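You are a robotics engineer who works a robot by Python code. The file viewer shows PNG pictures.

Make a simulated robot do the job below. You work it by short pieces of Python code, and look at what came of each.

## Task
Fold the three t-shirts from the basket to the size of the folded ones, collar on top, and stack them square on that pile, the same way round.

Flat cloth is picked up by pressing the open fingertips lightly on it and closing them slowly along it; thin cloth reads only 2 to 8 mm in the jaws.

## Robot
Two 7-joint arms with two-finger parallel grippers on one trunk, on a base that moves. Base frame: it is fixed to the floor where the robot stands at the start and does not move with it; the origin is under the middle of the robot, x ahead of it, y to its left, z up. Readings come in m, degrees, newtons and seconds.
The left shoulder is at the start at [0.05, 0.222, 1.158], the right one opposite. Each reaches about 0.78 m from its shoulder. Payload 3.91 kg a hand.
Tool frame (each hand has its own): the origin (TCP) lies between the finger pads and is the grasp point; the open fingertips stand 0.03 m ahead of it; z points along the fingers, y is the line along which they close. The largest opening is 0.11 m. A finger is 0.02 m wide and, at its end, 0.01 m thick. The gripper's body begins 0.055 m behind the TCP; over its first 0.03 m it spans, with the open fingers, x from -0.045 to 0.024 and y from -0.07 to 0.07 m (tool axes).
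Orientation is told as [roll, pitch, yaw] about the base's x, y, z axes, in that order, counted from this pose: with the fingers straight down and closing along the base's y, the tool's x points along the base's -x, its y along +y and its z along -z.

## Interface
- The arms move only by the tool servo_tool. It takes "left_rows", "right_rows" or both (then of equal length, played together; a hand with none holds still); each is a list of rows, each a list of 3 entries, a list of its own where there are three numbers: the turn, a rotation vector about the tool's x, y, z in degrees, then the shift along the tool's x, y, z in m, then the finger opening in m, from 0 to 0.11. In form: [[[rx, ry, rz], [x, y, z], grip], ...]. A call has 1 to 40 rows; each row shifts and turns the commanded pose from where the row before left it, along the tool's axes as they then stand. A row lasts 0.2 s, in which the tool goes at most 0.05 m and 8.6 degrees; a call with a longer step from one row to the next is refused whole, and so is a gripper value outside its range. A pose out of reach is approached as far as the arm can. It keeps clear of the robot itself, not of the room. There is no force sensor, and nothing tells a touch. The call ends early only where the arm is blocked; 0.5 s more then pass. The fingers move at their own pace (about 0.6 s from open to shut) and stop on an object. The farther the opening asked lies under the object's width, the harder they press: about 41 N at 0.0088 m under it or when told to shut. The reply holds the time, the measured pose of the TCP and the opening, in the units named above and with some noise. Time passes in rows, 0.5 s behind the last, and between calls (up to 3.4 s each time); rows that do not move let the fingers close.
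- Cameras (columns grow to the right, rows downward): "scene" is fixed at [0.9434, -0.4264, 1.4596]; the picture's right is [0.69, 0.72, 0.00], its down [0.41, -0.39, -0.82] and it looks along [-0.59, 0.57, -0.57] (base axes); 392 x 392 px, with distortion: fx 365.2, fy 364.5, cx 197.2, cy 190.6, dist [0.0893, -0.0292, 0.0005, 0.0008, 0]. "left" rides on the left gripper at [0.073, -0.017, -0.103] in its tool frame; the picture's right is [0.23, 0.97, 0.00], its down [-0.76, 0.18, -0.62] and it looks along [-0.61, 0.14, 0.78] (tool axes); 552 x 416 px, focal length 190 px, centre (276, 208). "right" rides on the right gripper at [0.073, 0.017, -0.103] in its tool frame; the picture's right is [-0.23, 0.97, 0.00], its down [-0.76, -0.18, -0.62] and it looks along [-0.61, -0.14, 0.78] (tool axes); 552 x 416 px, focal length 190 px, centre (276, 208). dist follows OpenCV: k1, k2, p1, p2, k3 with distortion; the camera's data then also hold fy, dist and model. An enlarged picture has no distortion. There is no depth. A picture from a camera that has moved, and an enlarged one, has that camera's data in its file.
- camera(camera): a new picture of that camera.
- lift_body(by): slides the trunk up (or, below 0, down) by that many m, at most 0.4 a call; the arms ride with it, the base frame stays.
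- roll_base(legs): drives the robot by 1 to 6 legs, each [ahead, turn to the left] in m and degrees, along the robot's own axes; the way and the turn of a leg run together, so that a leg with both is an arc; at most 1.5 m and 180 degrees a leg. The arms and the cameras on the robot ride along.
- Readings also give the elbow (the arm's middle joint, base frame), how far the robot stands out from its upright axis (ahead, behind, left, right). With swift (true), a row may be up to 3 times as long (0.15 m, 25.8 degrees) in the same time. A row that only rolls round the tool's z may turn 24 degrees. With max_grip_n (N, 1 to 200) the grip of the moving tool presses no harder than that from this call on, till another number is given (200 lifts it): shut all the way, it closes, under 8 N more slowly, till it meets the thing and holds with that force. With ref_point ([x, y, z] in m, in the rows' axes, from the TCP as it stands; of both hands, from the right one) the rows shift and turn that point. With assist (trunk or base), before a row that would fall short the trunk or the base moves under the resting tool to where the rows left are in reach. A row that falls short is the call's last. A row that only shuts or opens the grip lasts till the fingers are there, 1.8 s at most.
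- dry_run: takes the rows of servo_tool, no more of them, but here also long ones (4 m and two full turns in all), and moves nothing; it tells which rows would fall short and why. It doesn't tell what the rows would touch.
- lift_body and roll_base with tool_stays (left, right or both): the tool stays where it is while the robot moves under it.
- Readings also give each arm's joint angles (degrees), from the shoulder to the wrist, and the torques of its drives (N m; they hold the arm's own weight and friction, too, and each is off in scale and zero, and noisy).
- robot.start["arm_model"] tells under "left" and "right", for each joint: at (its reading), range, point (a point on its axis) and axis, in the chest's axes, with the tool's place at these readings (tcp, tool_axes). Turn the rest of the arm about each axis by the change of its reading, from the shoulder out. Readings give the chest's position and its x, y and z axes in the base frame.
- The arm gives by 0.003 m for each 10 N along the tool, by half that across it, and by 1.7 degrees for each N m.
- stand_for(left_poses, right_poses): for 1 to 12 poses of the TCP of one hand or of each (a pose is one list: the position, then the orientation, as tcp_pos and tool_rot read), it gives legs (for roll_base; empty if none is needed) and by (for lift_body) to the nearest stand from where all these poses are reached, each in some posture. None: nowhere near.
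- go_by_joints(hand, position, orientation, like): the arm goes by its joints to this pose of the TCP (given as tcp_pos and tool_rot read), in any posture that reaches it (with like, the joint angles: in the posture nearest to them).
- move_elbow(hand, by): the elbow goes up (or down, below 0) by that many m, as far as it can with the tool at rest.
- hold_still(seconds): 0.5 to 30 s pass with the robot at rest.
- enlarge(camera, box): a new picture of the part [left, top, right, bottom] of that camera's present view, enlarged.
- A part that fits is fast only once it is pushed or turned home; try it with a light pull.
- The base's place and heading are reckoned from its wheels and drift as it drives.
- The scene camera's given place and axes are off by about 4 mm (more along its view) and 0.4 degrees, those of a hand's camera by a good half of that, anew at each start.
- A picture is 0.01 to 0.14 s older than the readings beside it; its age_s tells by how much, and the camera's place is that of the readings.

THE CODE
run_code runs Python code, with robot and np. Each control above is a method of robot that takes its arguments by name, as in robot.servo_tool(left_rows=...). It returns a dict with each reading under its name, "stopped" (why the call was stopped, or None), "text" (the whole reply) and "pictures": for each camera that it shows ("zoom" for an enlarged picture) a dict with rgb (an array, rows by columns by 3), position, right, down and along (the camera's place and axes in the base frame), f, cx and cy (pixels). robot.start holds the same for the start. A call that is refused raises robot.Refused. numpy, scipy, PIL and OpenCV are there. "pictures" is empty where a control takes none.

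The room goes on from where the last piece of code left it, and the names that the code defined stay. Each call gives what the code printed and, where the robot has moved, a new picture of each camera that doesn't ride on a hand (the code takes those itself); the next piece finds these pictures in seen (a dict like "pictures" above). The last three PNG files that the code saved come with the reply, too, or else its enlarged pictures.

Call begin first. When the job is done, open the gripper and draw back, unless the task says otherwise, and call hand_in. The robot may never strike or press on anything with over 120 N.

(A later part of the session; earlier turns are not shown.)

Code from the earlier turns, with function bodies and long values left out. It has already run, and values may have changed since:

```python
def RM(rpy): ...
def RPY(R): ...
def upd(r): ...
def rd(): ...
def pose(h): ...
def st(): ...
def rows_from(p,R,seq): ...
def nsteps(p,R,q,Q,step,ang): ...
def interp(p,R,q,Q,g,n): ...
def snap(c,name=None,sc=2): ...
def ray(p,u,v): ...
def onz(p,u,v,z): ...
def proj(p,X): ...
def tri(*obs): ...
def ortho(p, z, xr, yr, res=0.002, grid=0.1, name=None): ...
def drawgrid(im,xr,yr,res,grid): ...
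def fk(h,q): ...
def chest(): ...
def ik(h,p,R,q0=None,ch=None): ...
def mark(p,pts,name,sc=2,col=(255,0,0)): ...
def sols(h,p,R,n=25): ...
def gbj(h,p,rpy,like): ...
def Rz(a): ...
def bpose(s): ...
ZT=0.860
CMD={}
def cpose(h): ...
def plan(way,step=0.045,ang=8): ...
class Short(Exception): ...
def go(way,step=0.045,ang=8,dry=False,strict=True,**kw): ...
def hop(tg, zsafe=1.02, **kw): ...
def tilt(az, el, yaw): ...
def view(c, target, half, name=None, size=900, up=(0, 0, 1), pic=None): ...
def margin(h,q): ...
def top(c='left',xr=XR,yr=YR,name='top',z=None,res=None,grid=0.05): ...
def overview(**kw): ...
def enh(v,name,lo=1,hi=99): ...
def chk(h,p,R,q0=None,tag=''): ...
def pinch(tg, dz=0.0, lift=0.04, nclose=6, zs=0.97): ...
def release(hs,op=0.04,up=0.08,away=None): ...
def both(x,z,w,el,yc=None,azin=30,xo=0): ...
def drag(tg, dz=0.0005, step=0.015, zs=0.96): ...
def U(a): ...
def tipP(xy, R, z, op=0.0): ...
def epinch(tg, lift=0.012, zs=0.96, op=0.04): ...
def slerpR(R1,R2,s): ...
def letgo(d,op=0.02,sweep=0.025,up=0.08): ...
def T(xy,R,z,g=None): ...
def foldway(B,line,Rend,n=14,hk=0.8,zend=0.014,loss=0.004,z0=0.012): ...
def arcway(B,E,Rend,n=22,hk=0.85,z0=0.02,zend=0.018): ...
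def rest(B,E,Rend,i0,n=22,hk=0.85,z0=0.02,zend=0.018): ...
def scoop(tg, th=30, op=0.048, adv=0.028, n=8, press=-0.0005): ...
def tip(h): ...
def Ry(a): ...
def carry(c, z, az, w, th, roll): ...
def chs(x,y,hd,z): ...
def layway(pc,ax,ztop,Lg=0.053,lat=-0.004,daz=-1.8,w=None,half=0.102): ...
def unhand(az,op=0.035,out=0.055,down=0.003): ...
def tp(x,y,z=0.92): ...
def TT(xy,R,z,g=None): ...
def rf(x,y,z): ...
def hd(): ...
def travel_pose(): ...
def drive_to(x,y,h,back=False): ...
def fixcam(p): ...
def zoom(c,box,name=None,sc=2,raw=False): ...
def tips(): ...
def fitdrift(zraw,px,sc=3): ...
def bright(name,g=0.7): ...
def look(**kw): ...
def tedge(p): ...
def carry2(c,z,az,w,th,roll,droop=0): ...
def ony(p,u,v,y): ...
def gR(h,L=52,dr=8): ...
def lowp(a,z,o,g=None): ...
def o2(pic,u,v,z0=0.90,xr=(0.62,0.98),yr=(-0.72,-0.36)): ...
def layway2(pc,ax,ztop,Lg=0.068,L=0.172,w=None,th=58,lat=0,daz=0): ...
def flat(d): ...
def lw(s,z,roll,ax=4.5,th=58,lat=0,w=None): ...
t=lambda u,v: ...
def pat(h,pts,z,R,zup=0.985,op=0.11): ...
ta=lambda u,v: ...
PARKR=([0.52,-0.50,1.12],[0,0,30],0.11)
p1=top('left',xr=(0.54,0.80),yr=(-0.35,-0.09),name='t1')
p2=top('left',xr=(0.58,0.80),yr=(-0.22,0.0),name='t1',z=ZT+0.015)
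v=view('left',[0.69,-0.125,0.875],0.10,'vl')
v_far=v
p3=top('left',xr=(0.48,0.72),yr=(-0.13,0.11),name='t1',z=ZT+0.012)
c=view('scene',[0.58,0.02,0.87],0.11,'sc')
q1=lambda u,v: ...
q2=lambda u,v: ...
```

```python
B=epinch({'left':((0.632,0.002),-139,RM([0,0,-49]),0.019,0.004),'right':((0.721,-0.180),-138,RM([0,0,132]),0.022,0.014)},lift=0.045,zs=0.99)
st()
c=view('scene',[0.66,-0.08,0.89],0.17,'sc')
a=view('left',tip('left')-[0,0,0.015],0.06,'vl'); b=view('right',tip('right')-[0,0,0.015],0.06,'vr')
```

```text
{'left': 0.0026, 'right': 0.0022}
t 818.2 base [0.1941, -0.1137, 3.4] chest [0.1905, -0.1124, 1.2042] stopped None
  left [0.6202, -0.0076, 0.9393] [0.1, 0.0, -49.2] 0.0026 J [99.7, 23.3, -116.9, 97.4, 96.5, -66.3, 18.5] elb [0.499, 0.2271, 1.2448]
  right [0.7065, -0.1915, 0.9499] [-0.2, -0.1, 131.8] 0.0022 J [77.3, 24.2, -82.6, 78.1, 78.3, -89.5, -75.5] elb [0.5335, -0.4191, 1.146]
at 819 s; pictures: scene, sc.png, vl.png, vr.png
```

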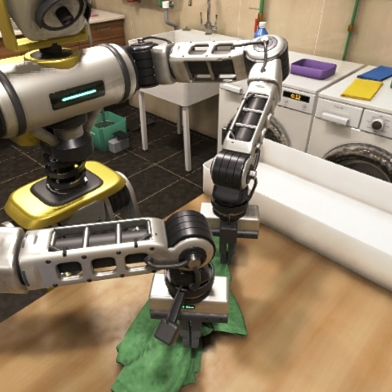

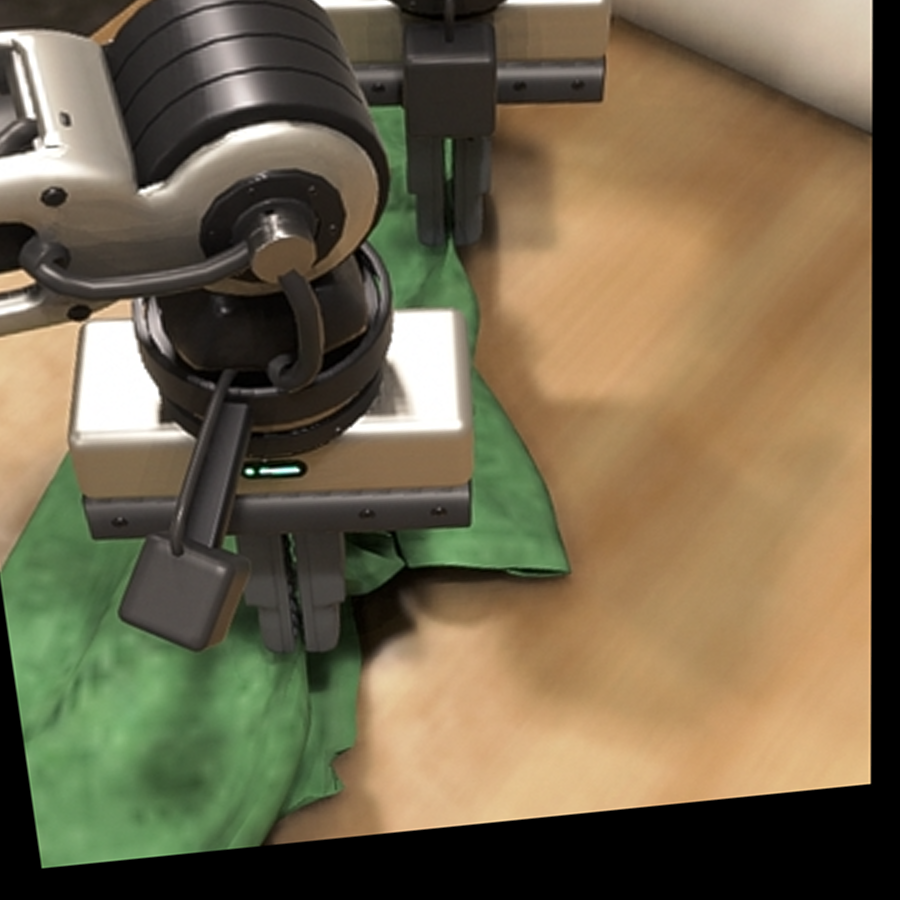

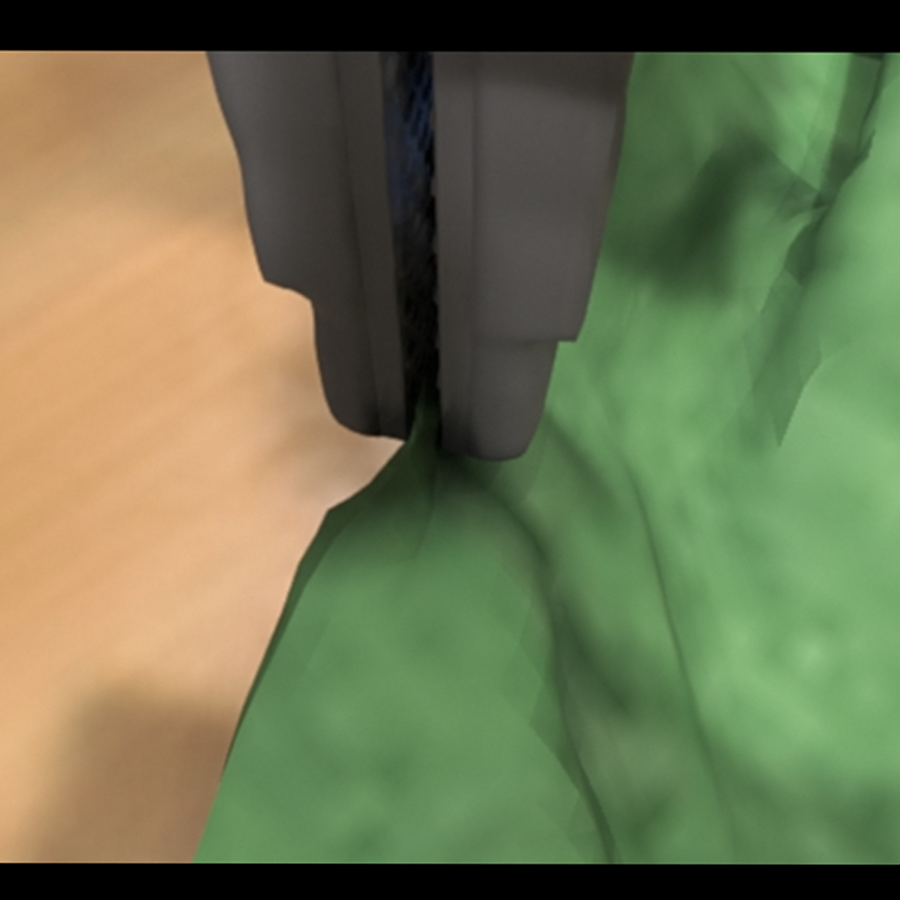

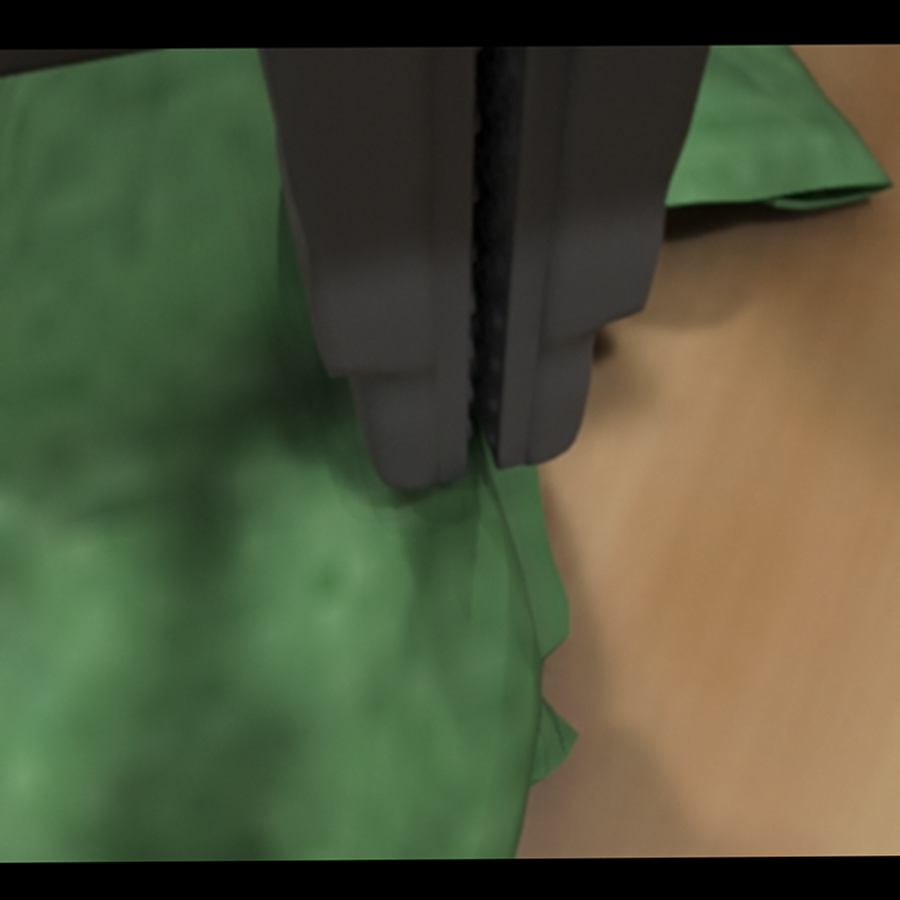

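```python
w=[{'left':([0.63,0.0,1.05],tilt(-30,15,-65)),'right':([0.69,-0.225,1.05],tilt(30,15,115))},both(0.65,1.20,0.245,35),both(0.64,1.37,0.255,52)]
go(w,step=0.025,dry=True); go(w,step=0.025); st()
c=view('scene',[0.65,-0.125,1.12],0.30,'sc')
a=view('left',[0.66,-0.125,1.3],0.16,'vl'); b=view('right',[0.66,-0.125,1.3],0.16,'vr')
```

```text
every row is in reach (rows 19)
t 822.8 base [0.1941, -0.1137, 3.4] chest [0.1902, -0.1139, 1.1979] stopped None
  left [0.6392, 0.0005, 1.3718] [48.2, -23.3, -100.1] 0.0025 J [134.7, 41.8, -87.9, 100.7, 101.9, -69.2, -25.2] elb [0.3829, 0.3041, 1.3678]
  right [0.6402, -0.2514, 1.3718] [-47.9, -23.0, 100.7] 0.0022 J [108.3, 45.1, -49.8, 104.8, 86.5, -95.2, -25.4] elb [0.4731, -0.5194, 1.2778]
at 825 s; pictures: scene, sc.png, vl.png, vr.png
```

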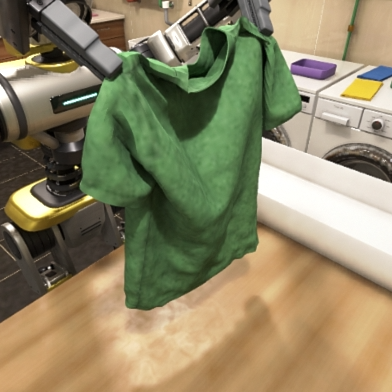

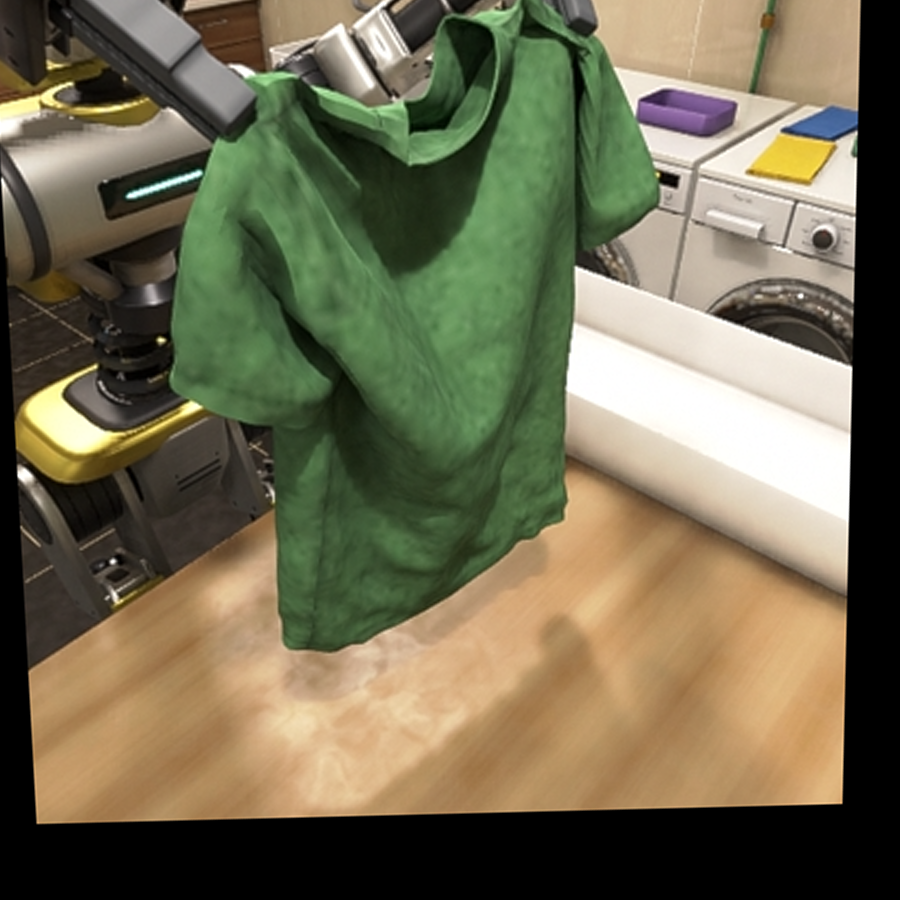

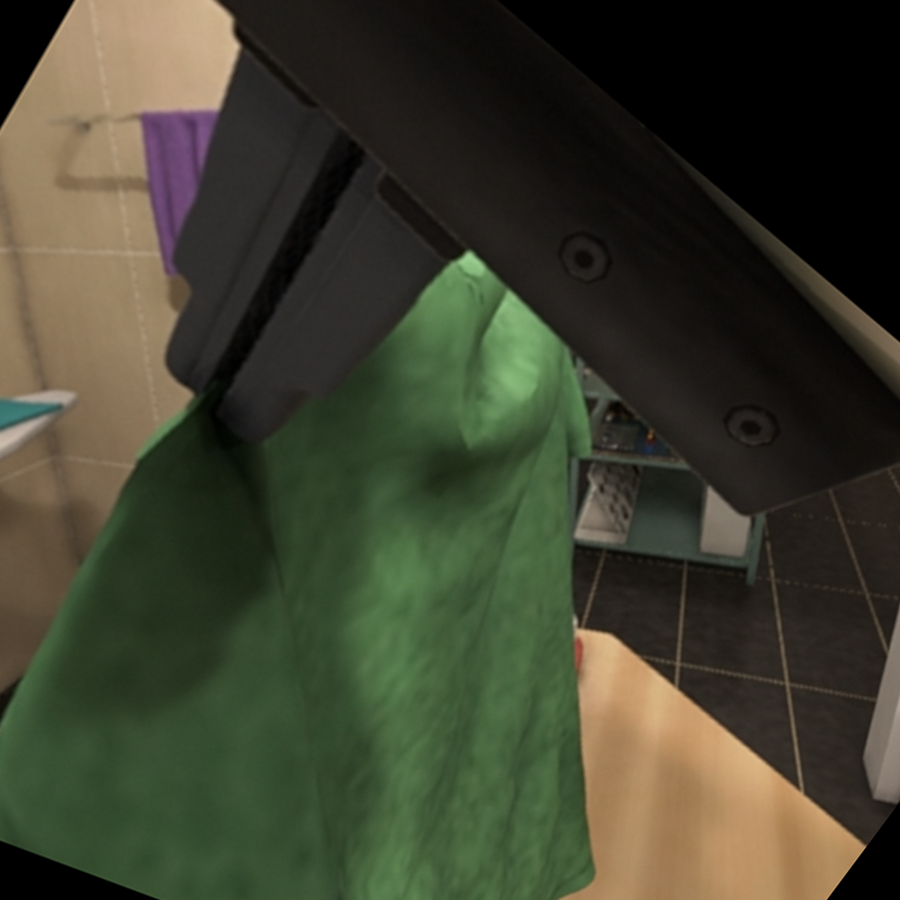

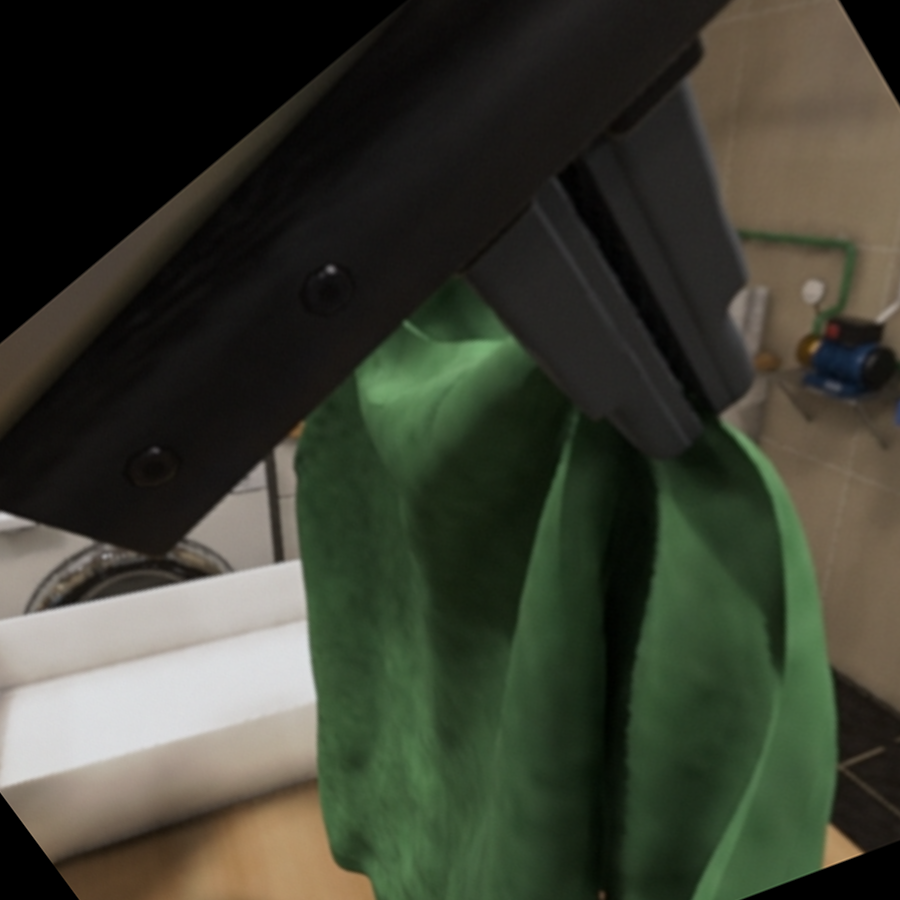

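```python
go([both(0.64,1.34,0.292,52)],step=0.008); 
c=view('scene',[0.65,-0.125,1.12],0.30,'sc'); c2=view('scene',[0.66,-0.125,1.28],0.13,'sc2'); print(tip('left'),tip('right'))
```

```text
[0.6606 0.011  1.3203] [ 0.6631 -0.2597  1.3208]
at 828 s; pictures: scene, sc.png, sc2.png
```

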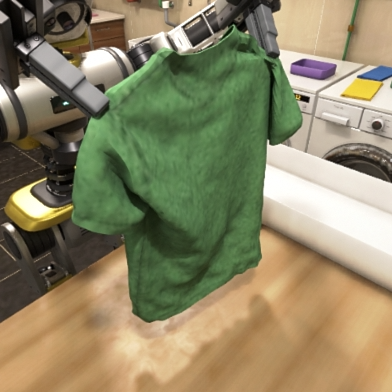

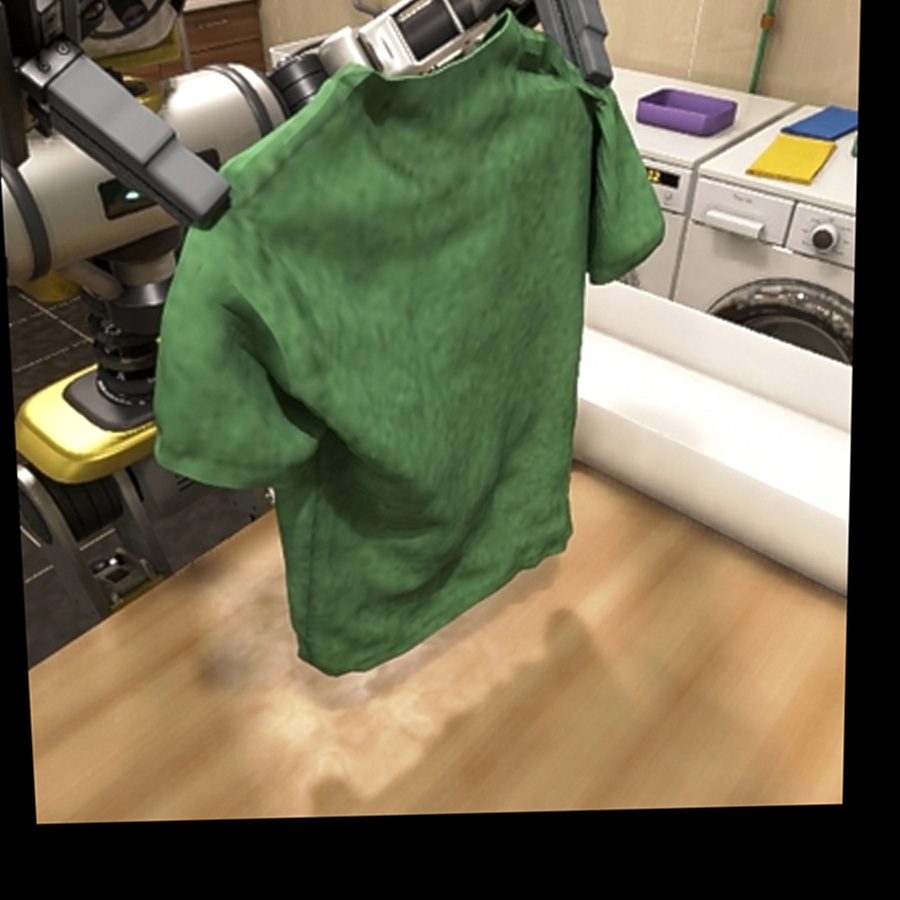

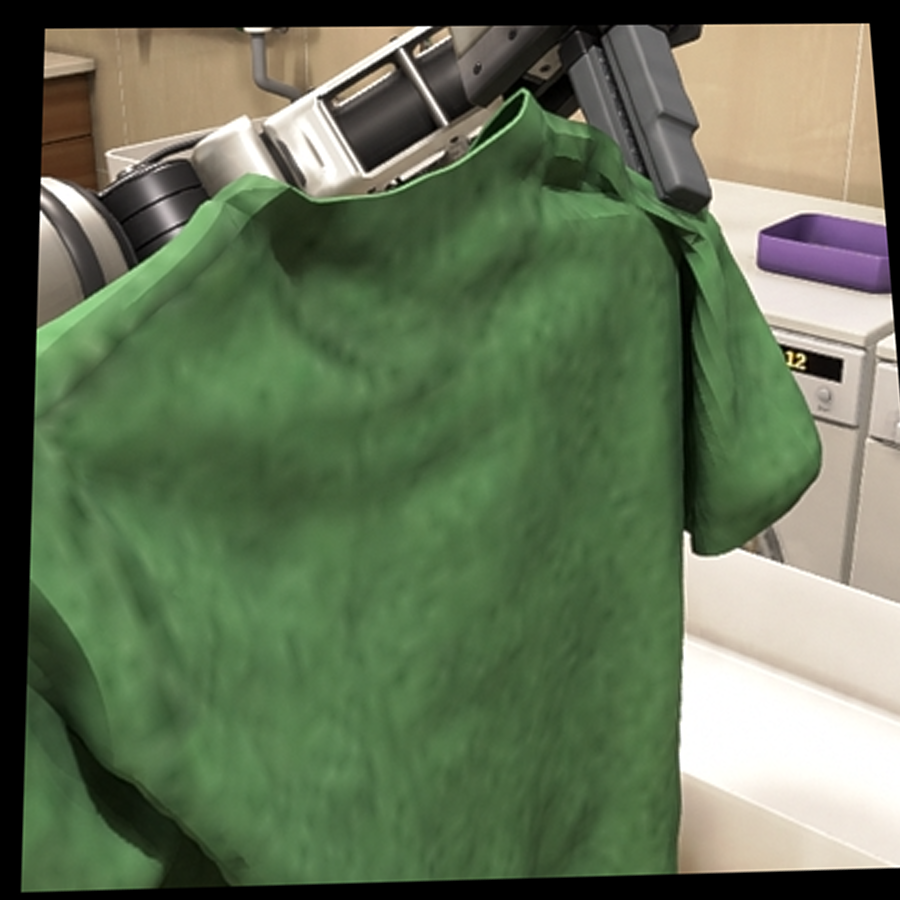

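```python
r=upd(robot.roll_base(legs=[[-0.035,0]])); CMD.clear()
def botht(x,z,w,el,azin,ax=3.3,yc=-0.125):
    c=np.array([x,yc+(x-0.6)*np.tan(np.radians(ax)),0])
    return {'left':TT(c+U(ax+90)*w/2,tilt(ax-azin,el,ax-90),z),'right':TT(c-U(ax+90)*w/2,tilt(ax+azin,el,ax+90),z)}
WG=0.268
w=[botht(0.76,1.33,WG,58,25),botht(0.865,1.32,WG,64,20),{'left':(None,),'right':(None,),'n':4},{**botht(0.865,1.27,WG,62,20),'step':0.015},botht(0.82,1.225,WG,55,22),botht(0.70,1.11,WG,40,28),botht(0.58,0.99,WG,22,40),botht(0.50,0.915,WG,12,70),botht(0.462,0.878,WG,10,90)]
go(w,step=0.03,dry=True)
```

```text
every row is in reach (rows 38)
at 829 s; pictures: scene
```

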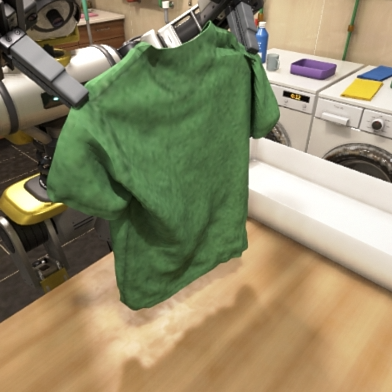

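```python
go(w,step=0.03); st()
c=view('scene',[0.64,-0.125,0.87],0.28,'sc')
```

```text
t 840.1 base [0.1563, -0.1117, 2.8] chest [0.1551, -0.1147, 1.1956] stopped None
  left [0.4558, 0.0056, 0.9085] [0.3, -10.2, -86.5] 0.0025 J [94.9, 40.5, -118.5, 129.2, 75.9, -58.0, 0.9] elb [0.4225, 0.3043, 1.2055]
  right [0.4674, -0.2725, 0.9089] [-0.1, -9.9, 93.3] 0.002 J [57.5, 61.0, -77.9, 132.8, 70.7, -79.0, -19.8] elb [0.3712, -0.5784, 1.1111]
at 840 s; pictures: scene, sc.png
```

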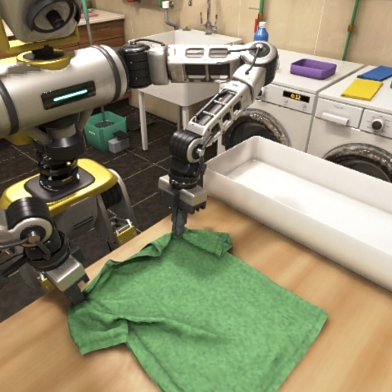

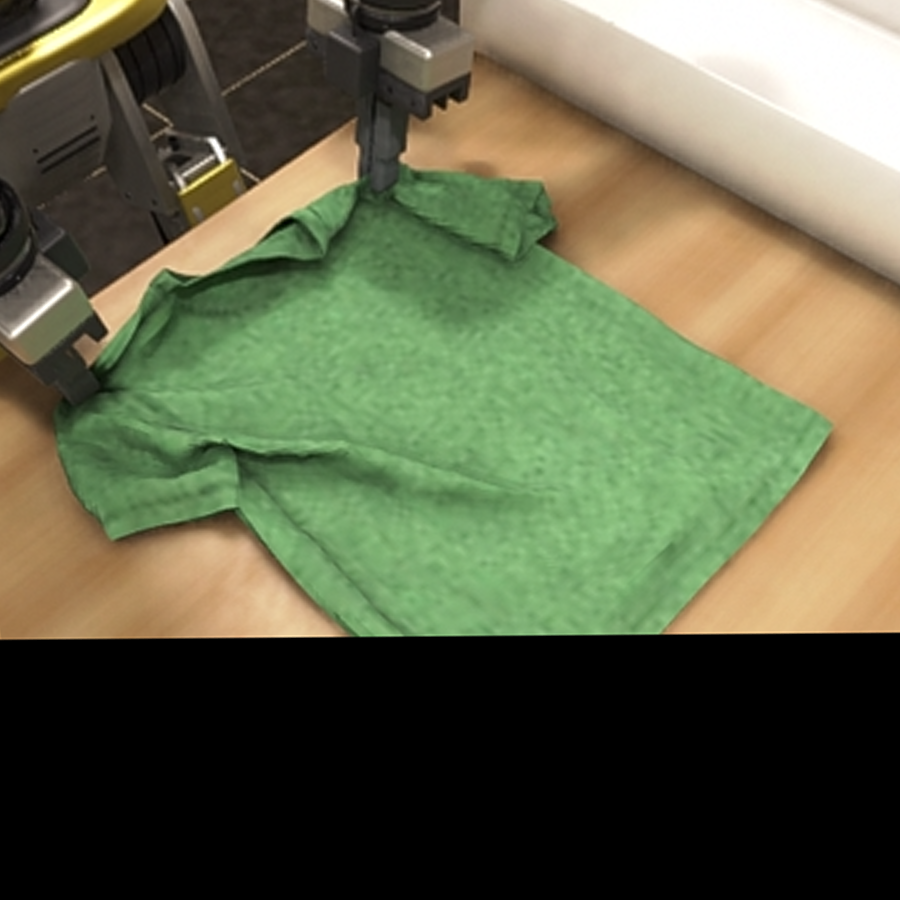

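```python
go([botht(0.460,0.872,WG,10,90)],step=0.005)
letgo({'left':183,'right':183},sweep=0.012)
p=look()
```

```text
at 849 s; pictures: scene, top.png
```

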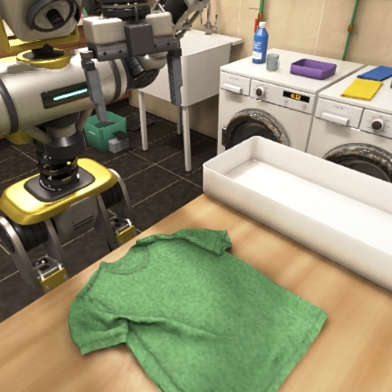

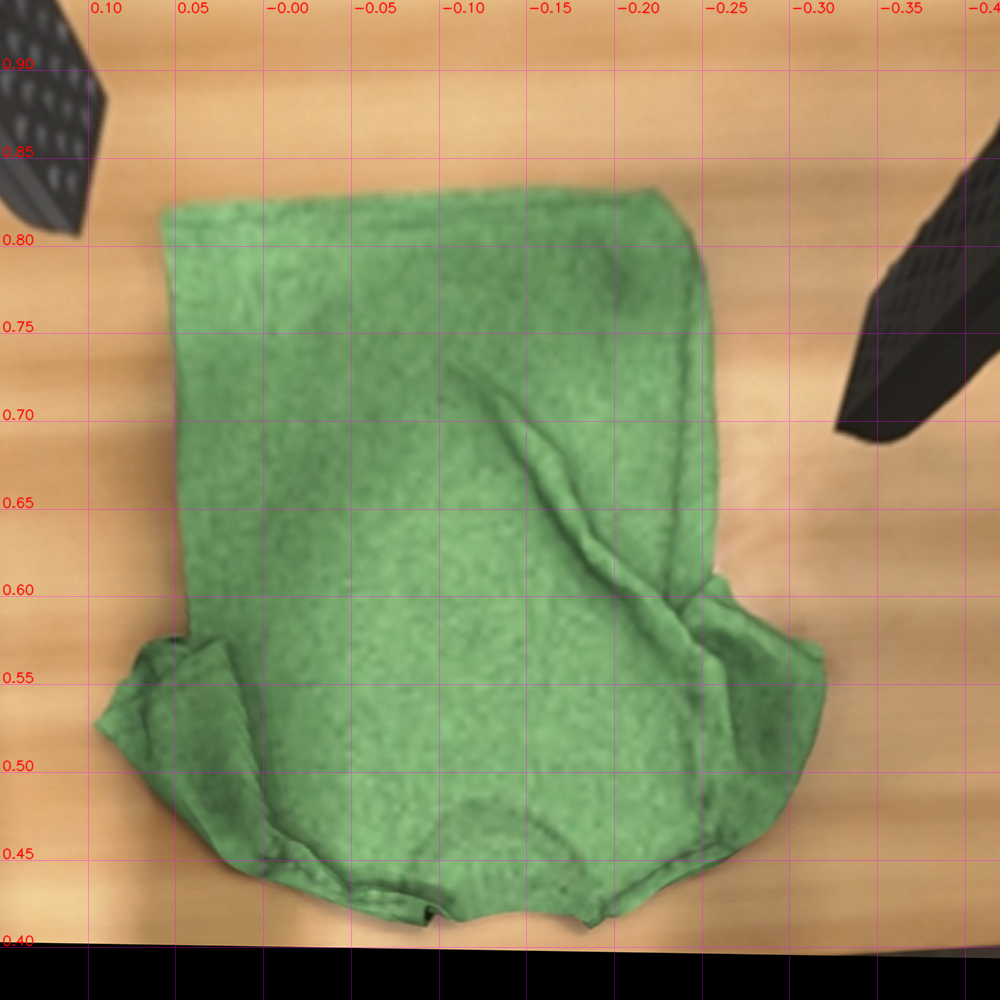

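```python
hop({'left':([0.48,0.03,1.04],[0,0,-10],0.11),'right':([0.50,-0.27,1.04],[0,0,12],0.11)},zsafe=1.03)
pl=top('left',xr=(0.40,0.62),yr=(-0.10,0.12),name='tl',z=ZT+0.01)
pr=top('right',xr=(0.40,0.64),yr=(-0.37,-0.13),name='tr',z=ZT+0.01)
hop({'right':([0.74,-0.27,1.02],tilt(20,15,15),0.11)},zsafe=1.03)
vh=view('right',[0.80,-0.23,0.87],0.08,'vh')
```

```text
at 853 s; pictures: scene, tl.png, tr.png, vh.png
```

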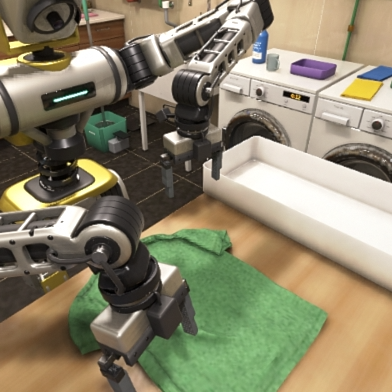

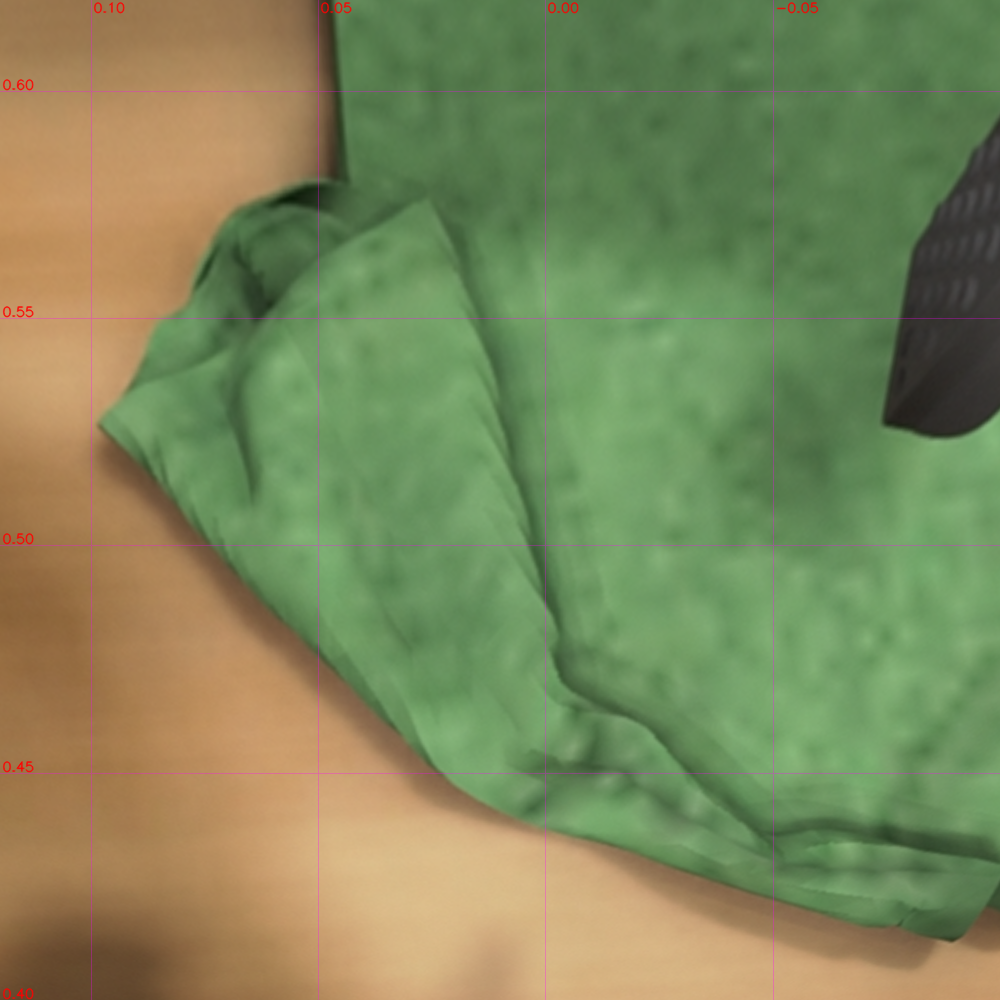

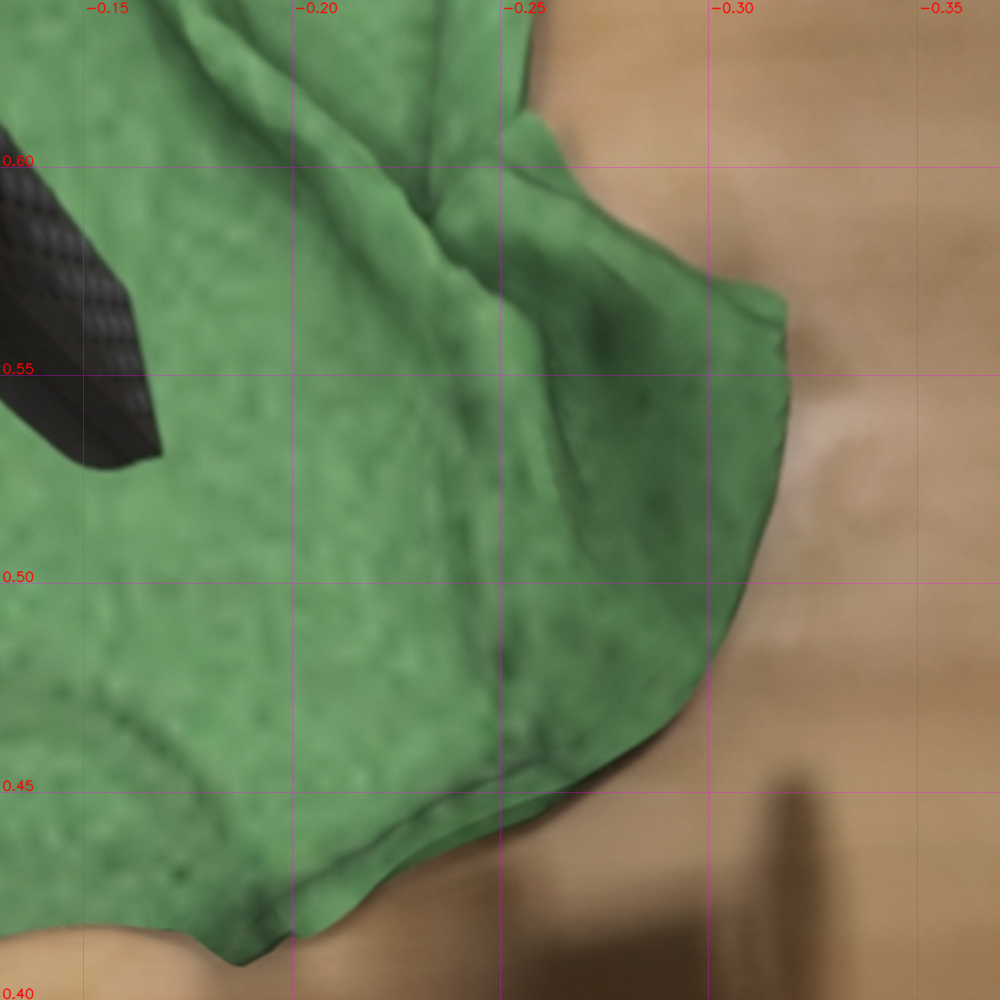

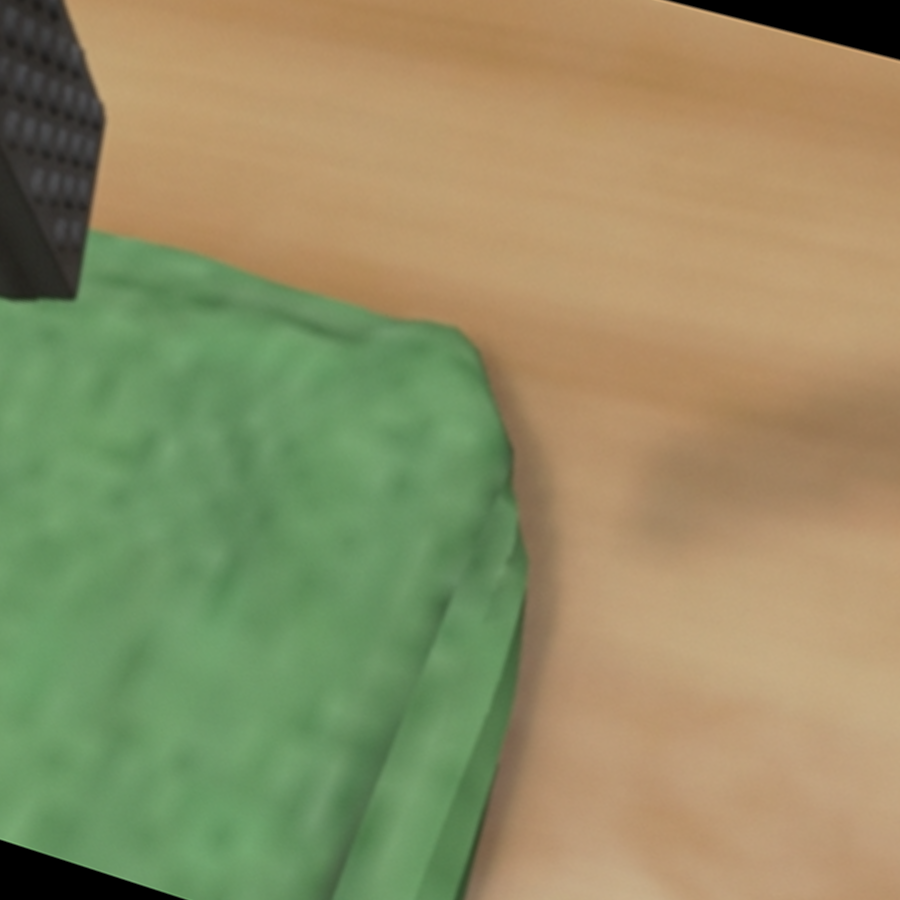

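```python
B=epinch({'left':((0.537,0.089),-124,RM([0,0,-34]),0.02,0.002),'right':((0.576,-0.303),148,RM([0,0,58]),0.02,0.003)},lift=0.05,zs=1.0)
print(B)
w=[{'left':T([0.495,0.088],RM([0,0,-15]),0.05),'right':T([0.54,-0.335],RM([0,0,35]),0.05)},{'left':T([0.478,0.103],RM([0,0,-8]),0.03),'right':T([0.522,-0.36],RM([0,0,22]),0.03)}]
go(w,step=0.012,ang=5)
c=view('scene',[0.58,-0.125,0.87],0.28,'sc')
a=view('left',tip('left')-[0,0.02,0.015],0.07,'vl'); b=view('right',tip('right')-[0,-0.02,0.015],0.07,'vr')
```

```text
{'left': 0.0026, 'right': 0.0025}
{'left': array([0.5269, 0.0741, 0.    ]), 'right': array([ 0.5607, -0.2935,  0.    ])}
at 864 s; pictures: scene, sc.png, vl.png, vr.png
```

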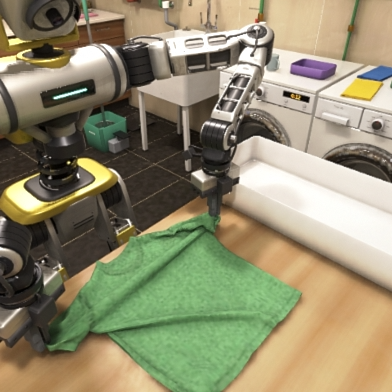

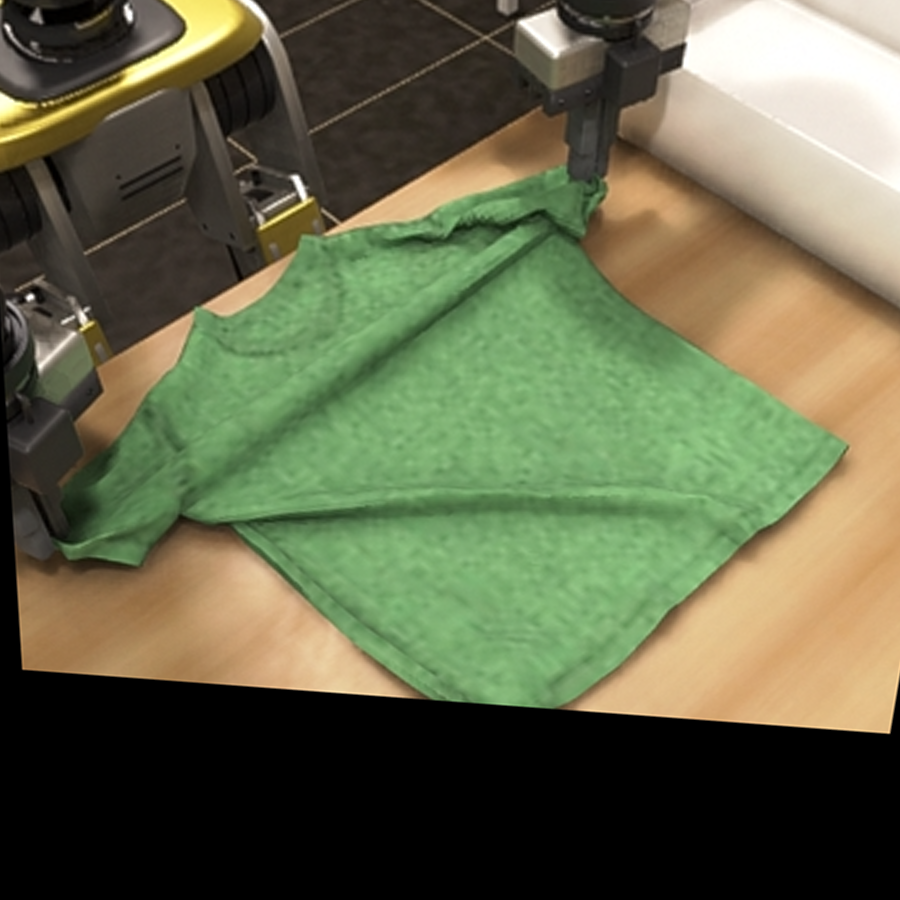

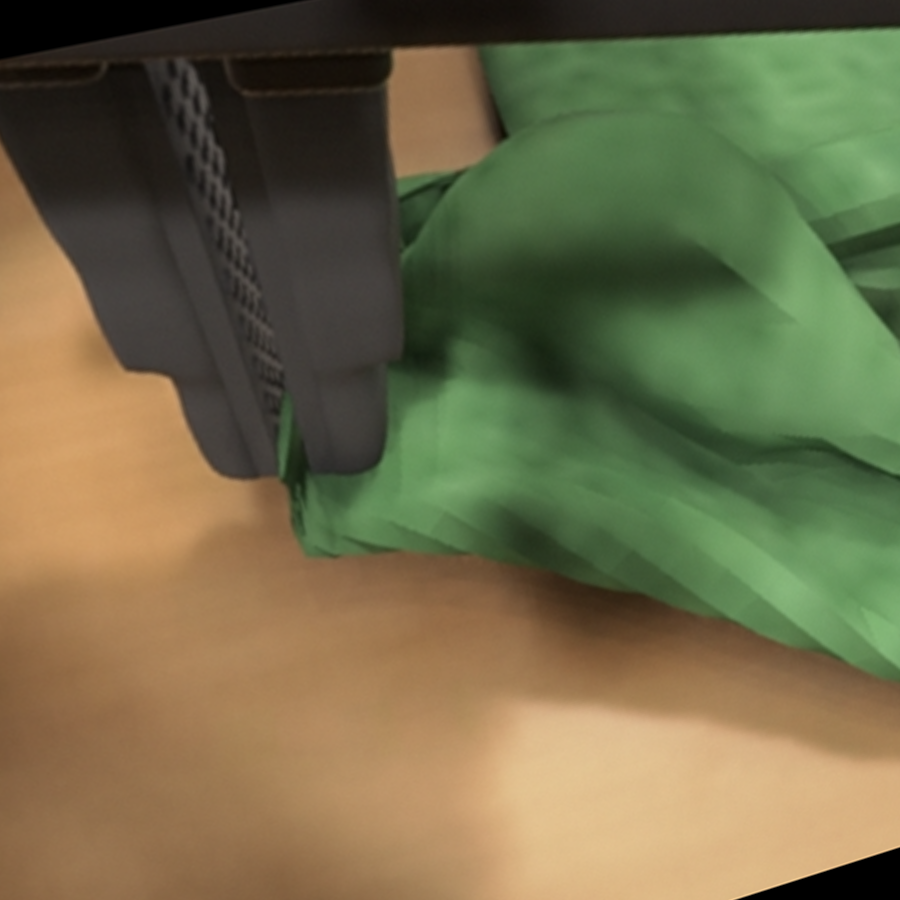

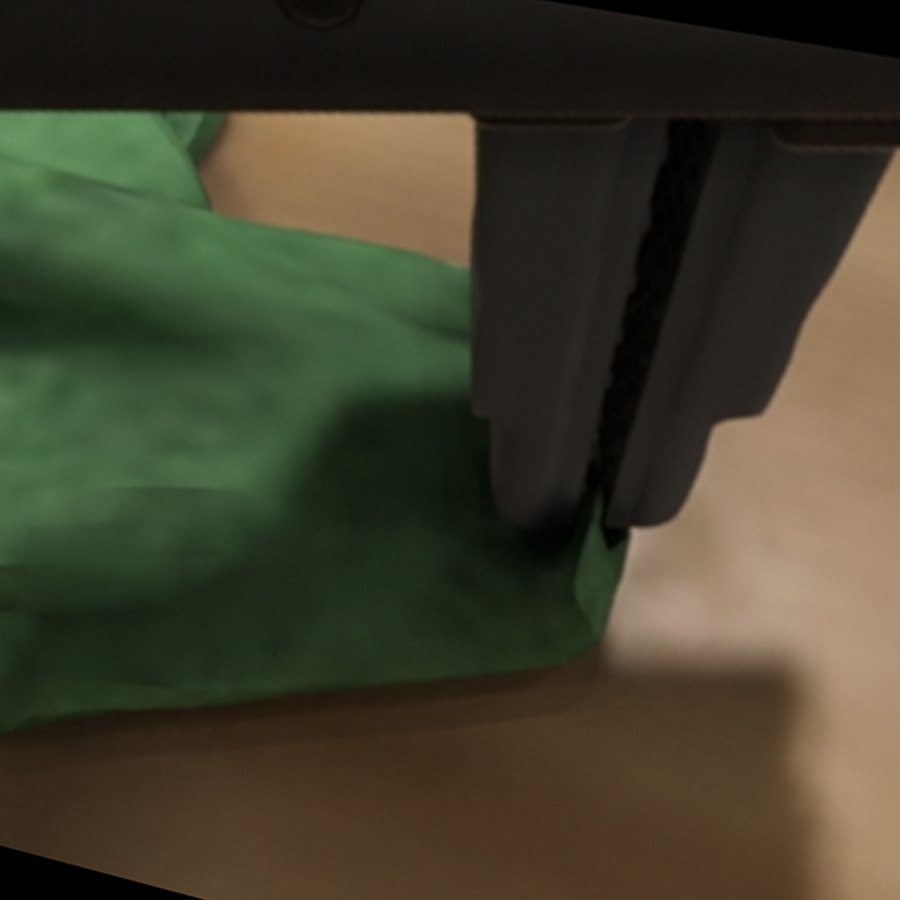

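```python
go([{'left':T([0.482,0.09],RM([0,0,-10]),0.008),'right':T([0.522,-0.347],RM([0,0,22]),0.008)}],step=0.008)
letgo({'left':80,'right':-68},sweep=0.008)
XR=(0.35,0.92)
p=look()
```

```text
at 875 s; pictures: scene, top.png
```

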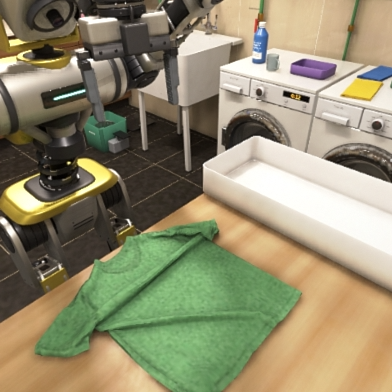

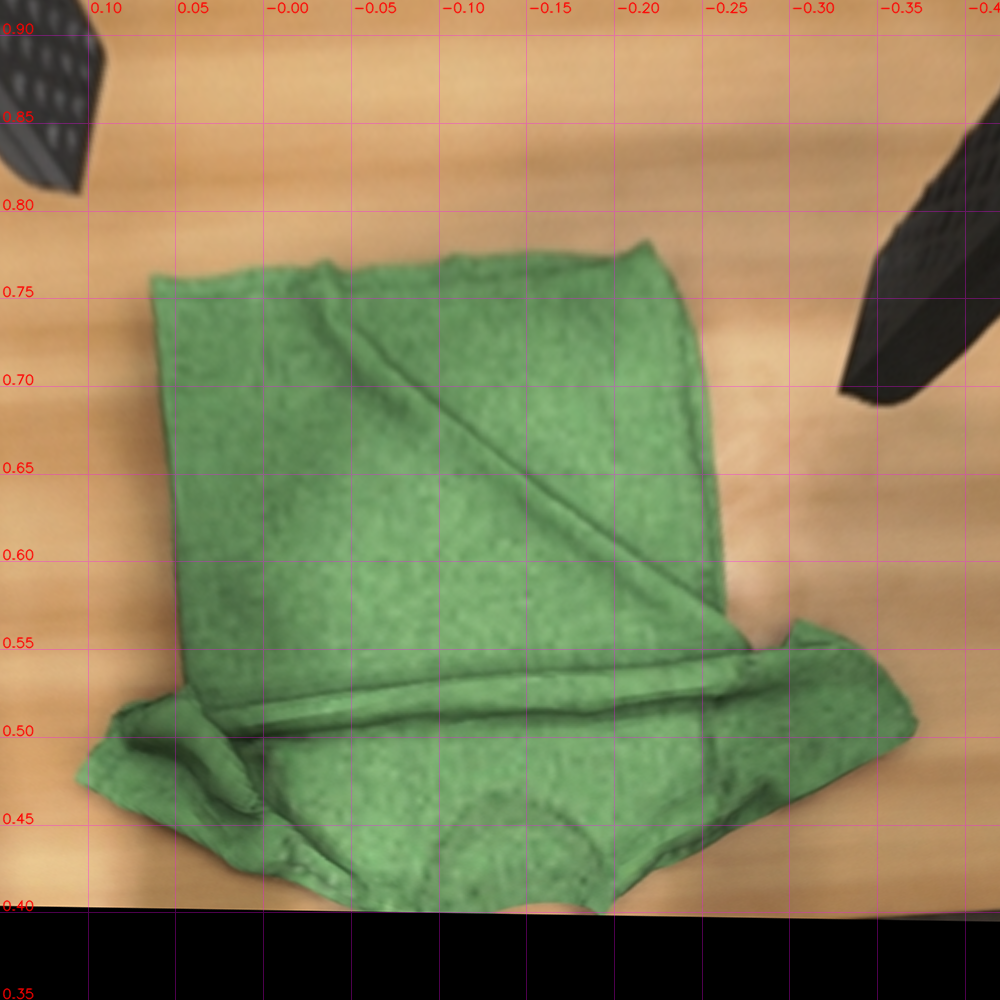

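```python
r=upd(robot.roll_base(legs=[[0.04,0]])); CMD.clear()
B=epinch({'left':((0.760,0.040),183,tilt(0,5,-87),0.022,0.001),'right':((0.774,-0.175),183,tilt(0,5,93),0.022,0.001)},lift=0.03,zs=1.0)
print(B)
w=[{'left':T([0.735,0.032],tilt(0,15,-87),0.12),'right':T([0.750,-0.186],tilt(0,15,93),0.12)},
   {'left':T([0.76,0.028],tilt(0,25,-87),0.14),'right':T([0.776,-0.192],tilt(0,25,93),0.14)}]
go(w,step=0.02,ang=5)
c=view('scene',[0.62,-0.125,0.89],0.28,'sc')
b=view('right',tip('right')-[0.02,0.02,0.03],0.08,'vr')
```

```text
{'left': 0.0021, 'right': 0.0015}
{'left': array([0.74 , 0.039, 0.   ]), 'right': array([ 0.754, -0.176,  0.   ])}
at 885 s; pictures: scene, sc.png, vr.png
```

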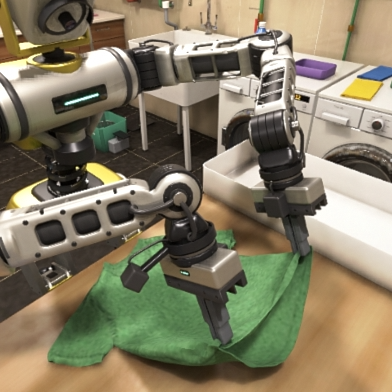

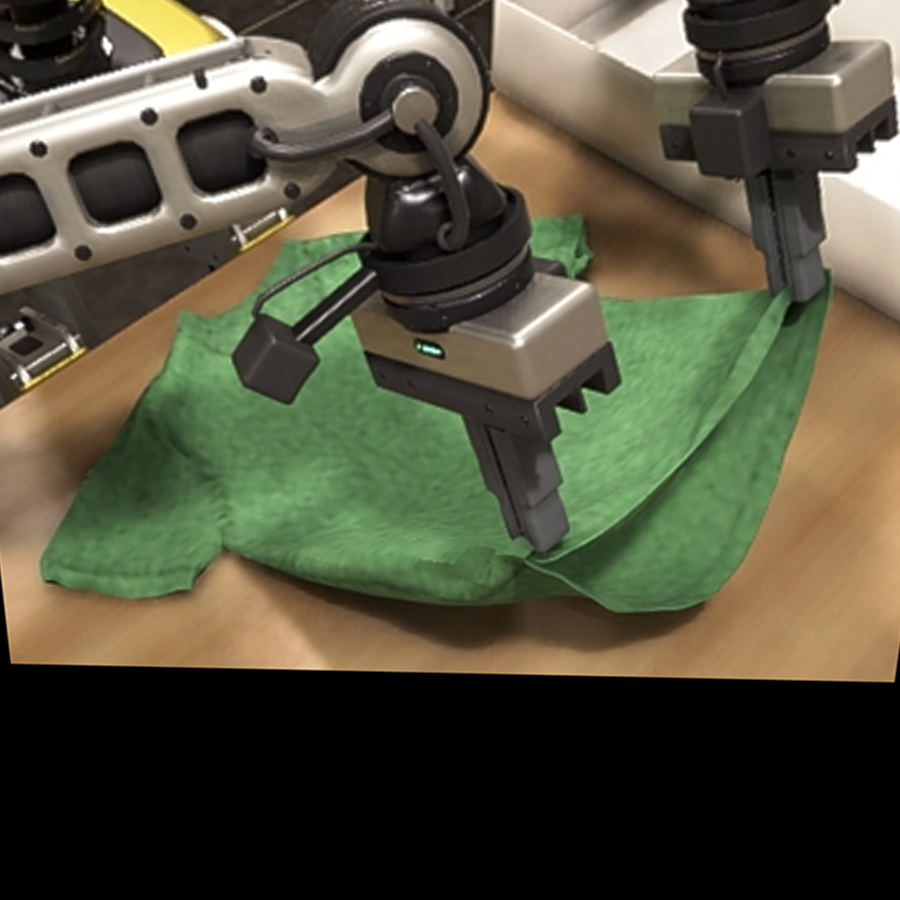

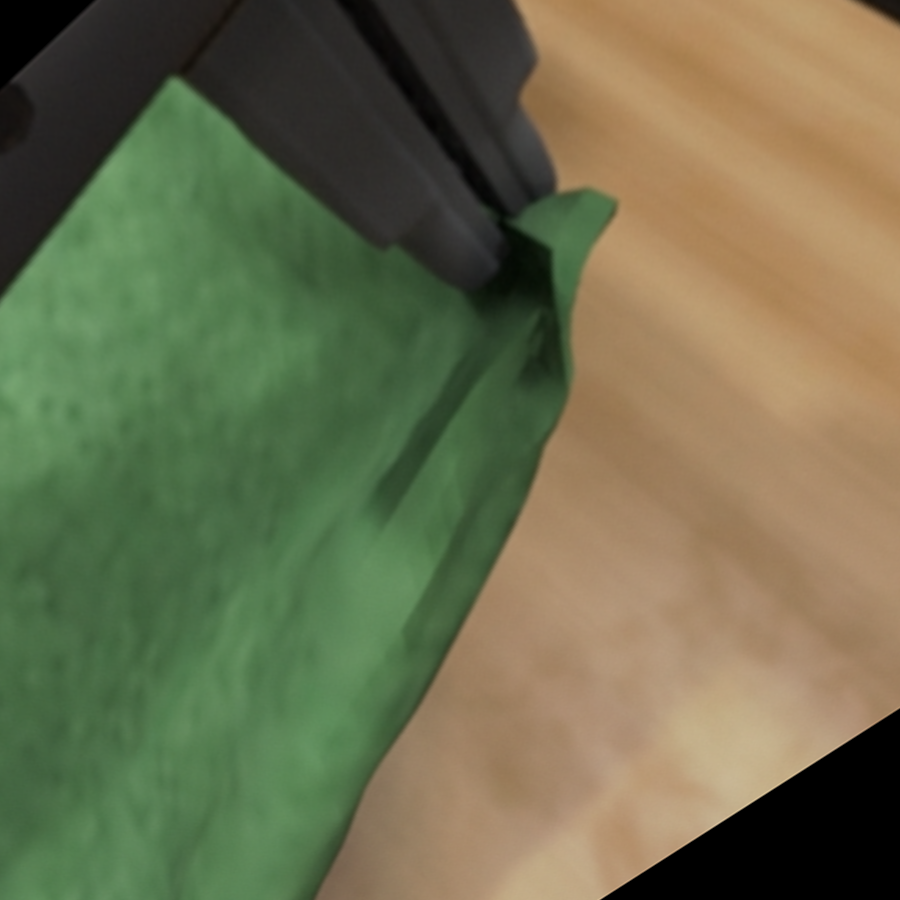

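```python
w=[{'left':T([0.79,0.0],tilt(0,28,-87),0.11),'right':T([0.806,-0.222],tilt(0,28,93),0.11)},
   {'left':T([0.815,-0.005],tilt(0,30,-87),0.055),'right':T([0.83,-0.227],tilt(0,30,93),0.055)},
   {'left':T([0.822,0.018],tilt(0,30,-87),0.008),'right':T([0.836,-0.203],tilt(0,30,93),0.008)}]
go(w,step=0.012,ang=5)
letgo({'left':3,'right':3},sweep=0.008)
p=look()
```

```text
at 897 s; pictures: scene, top.png
```

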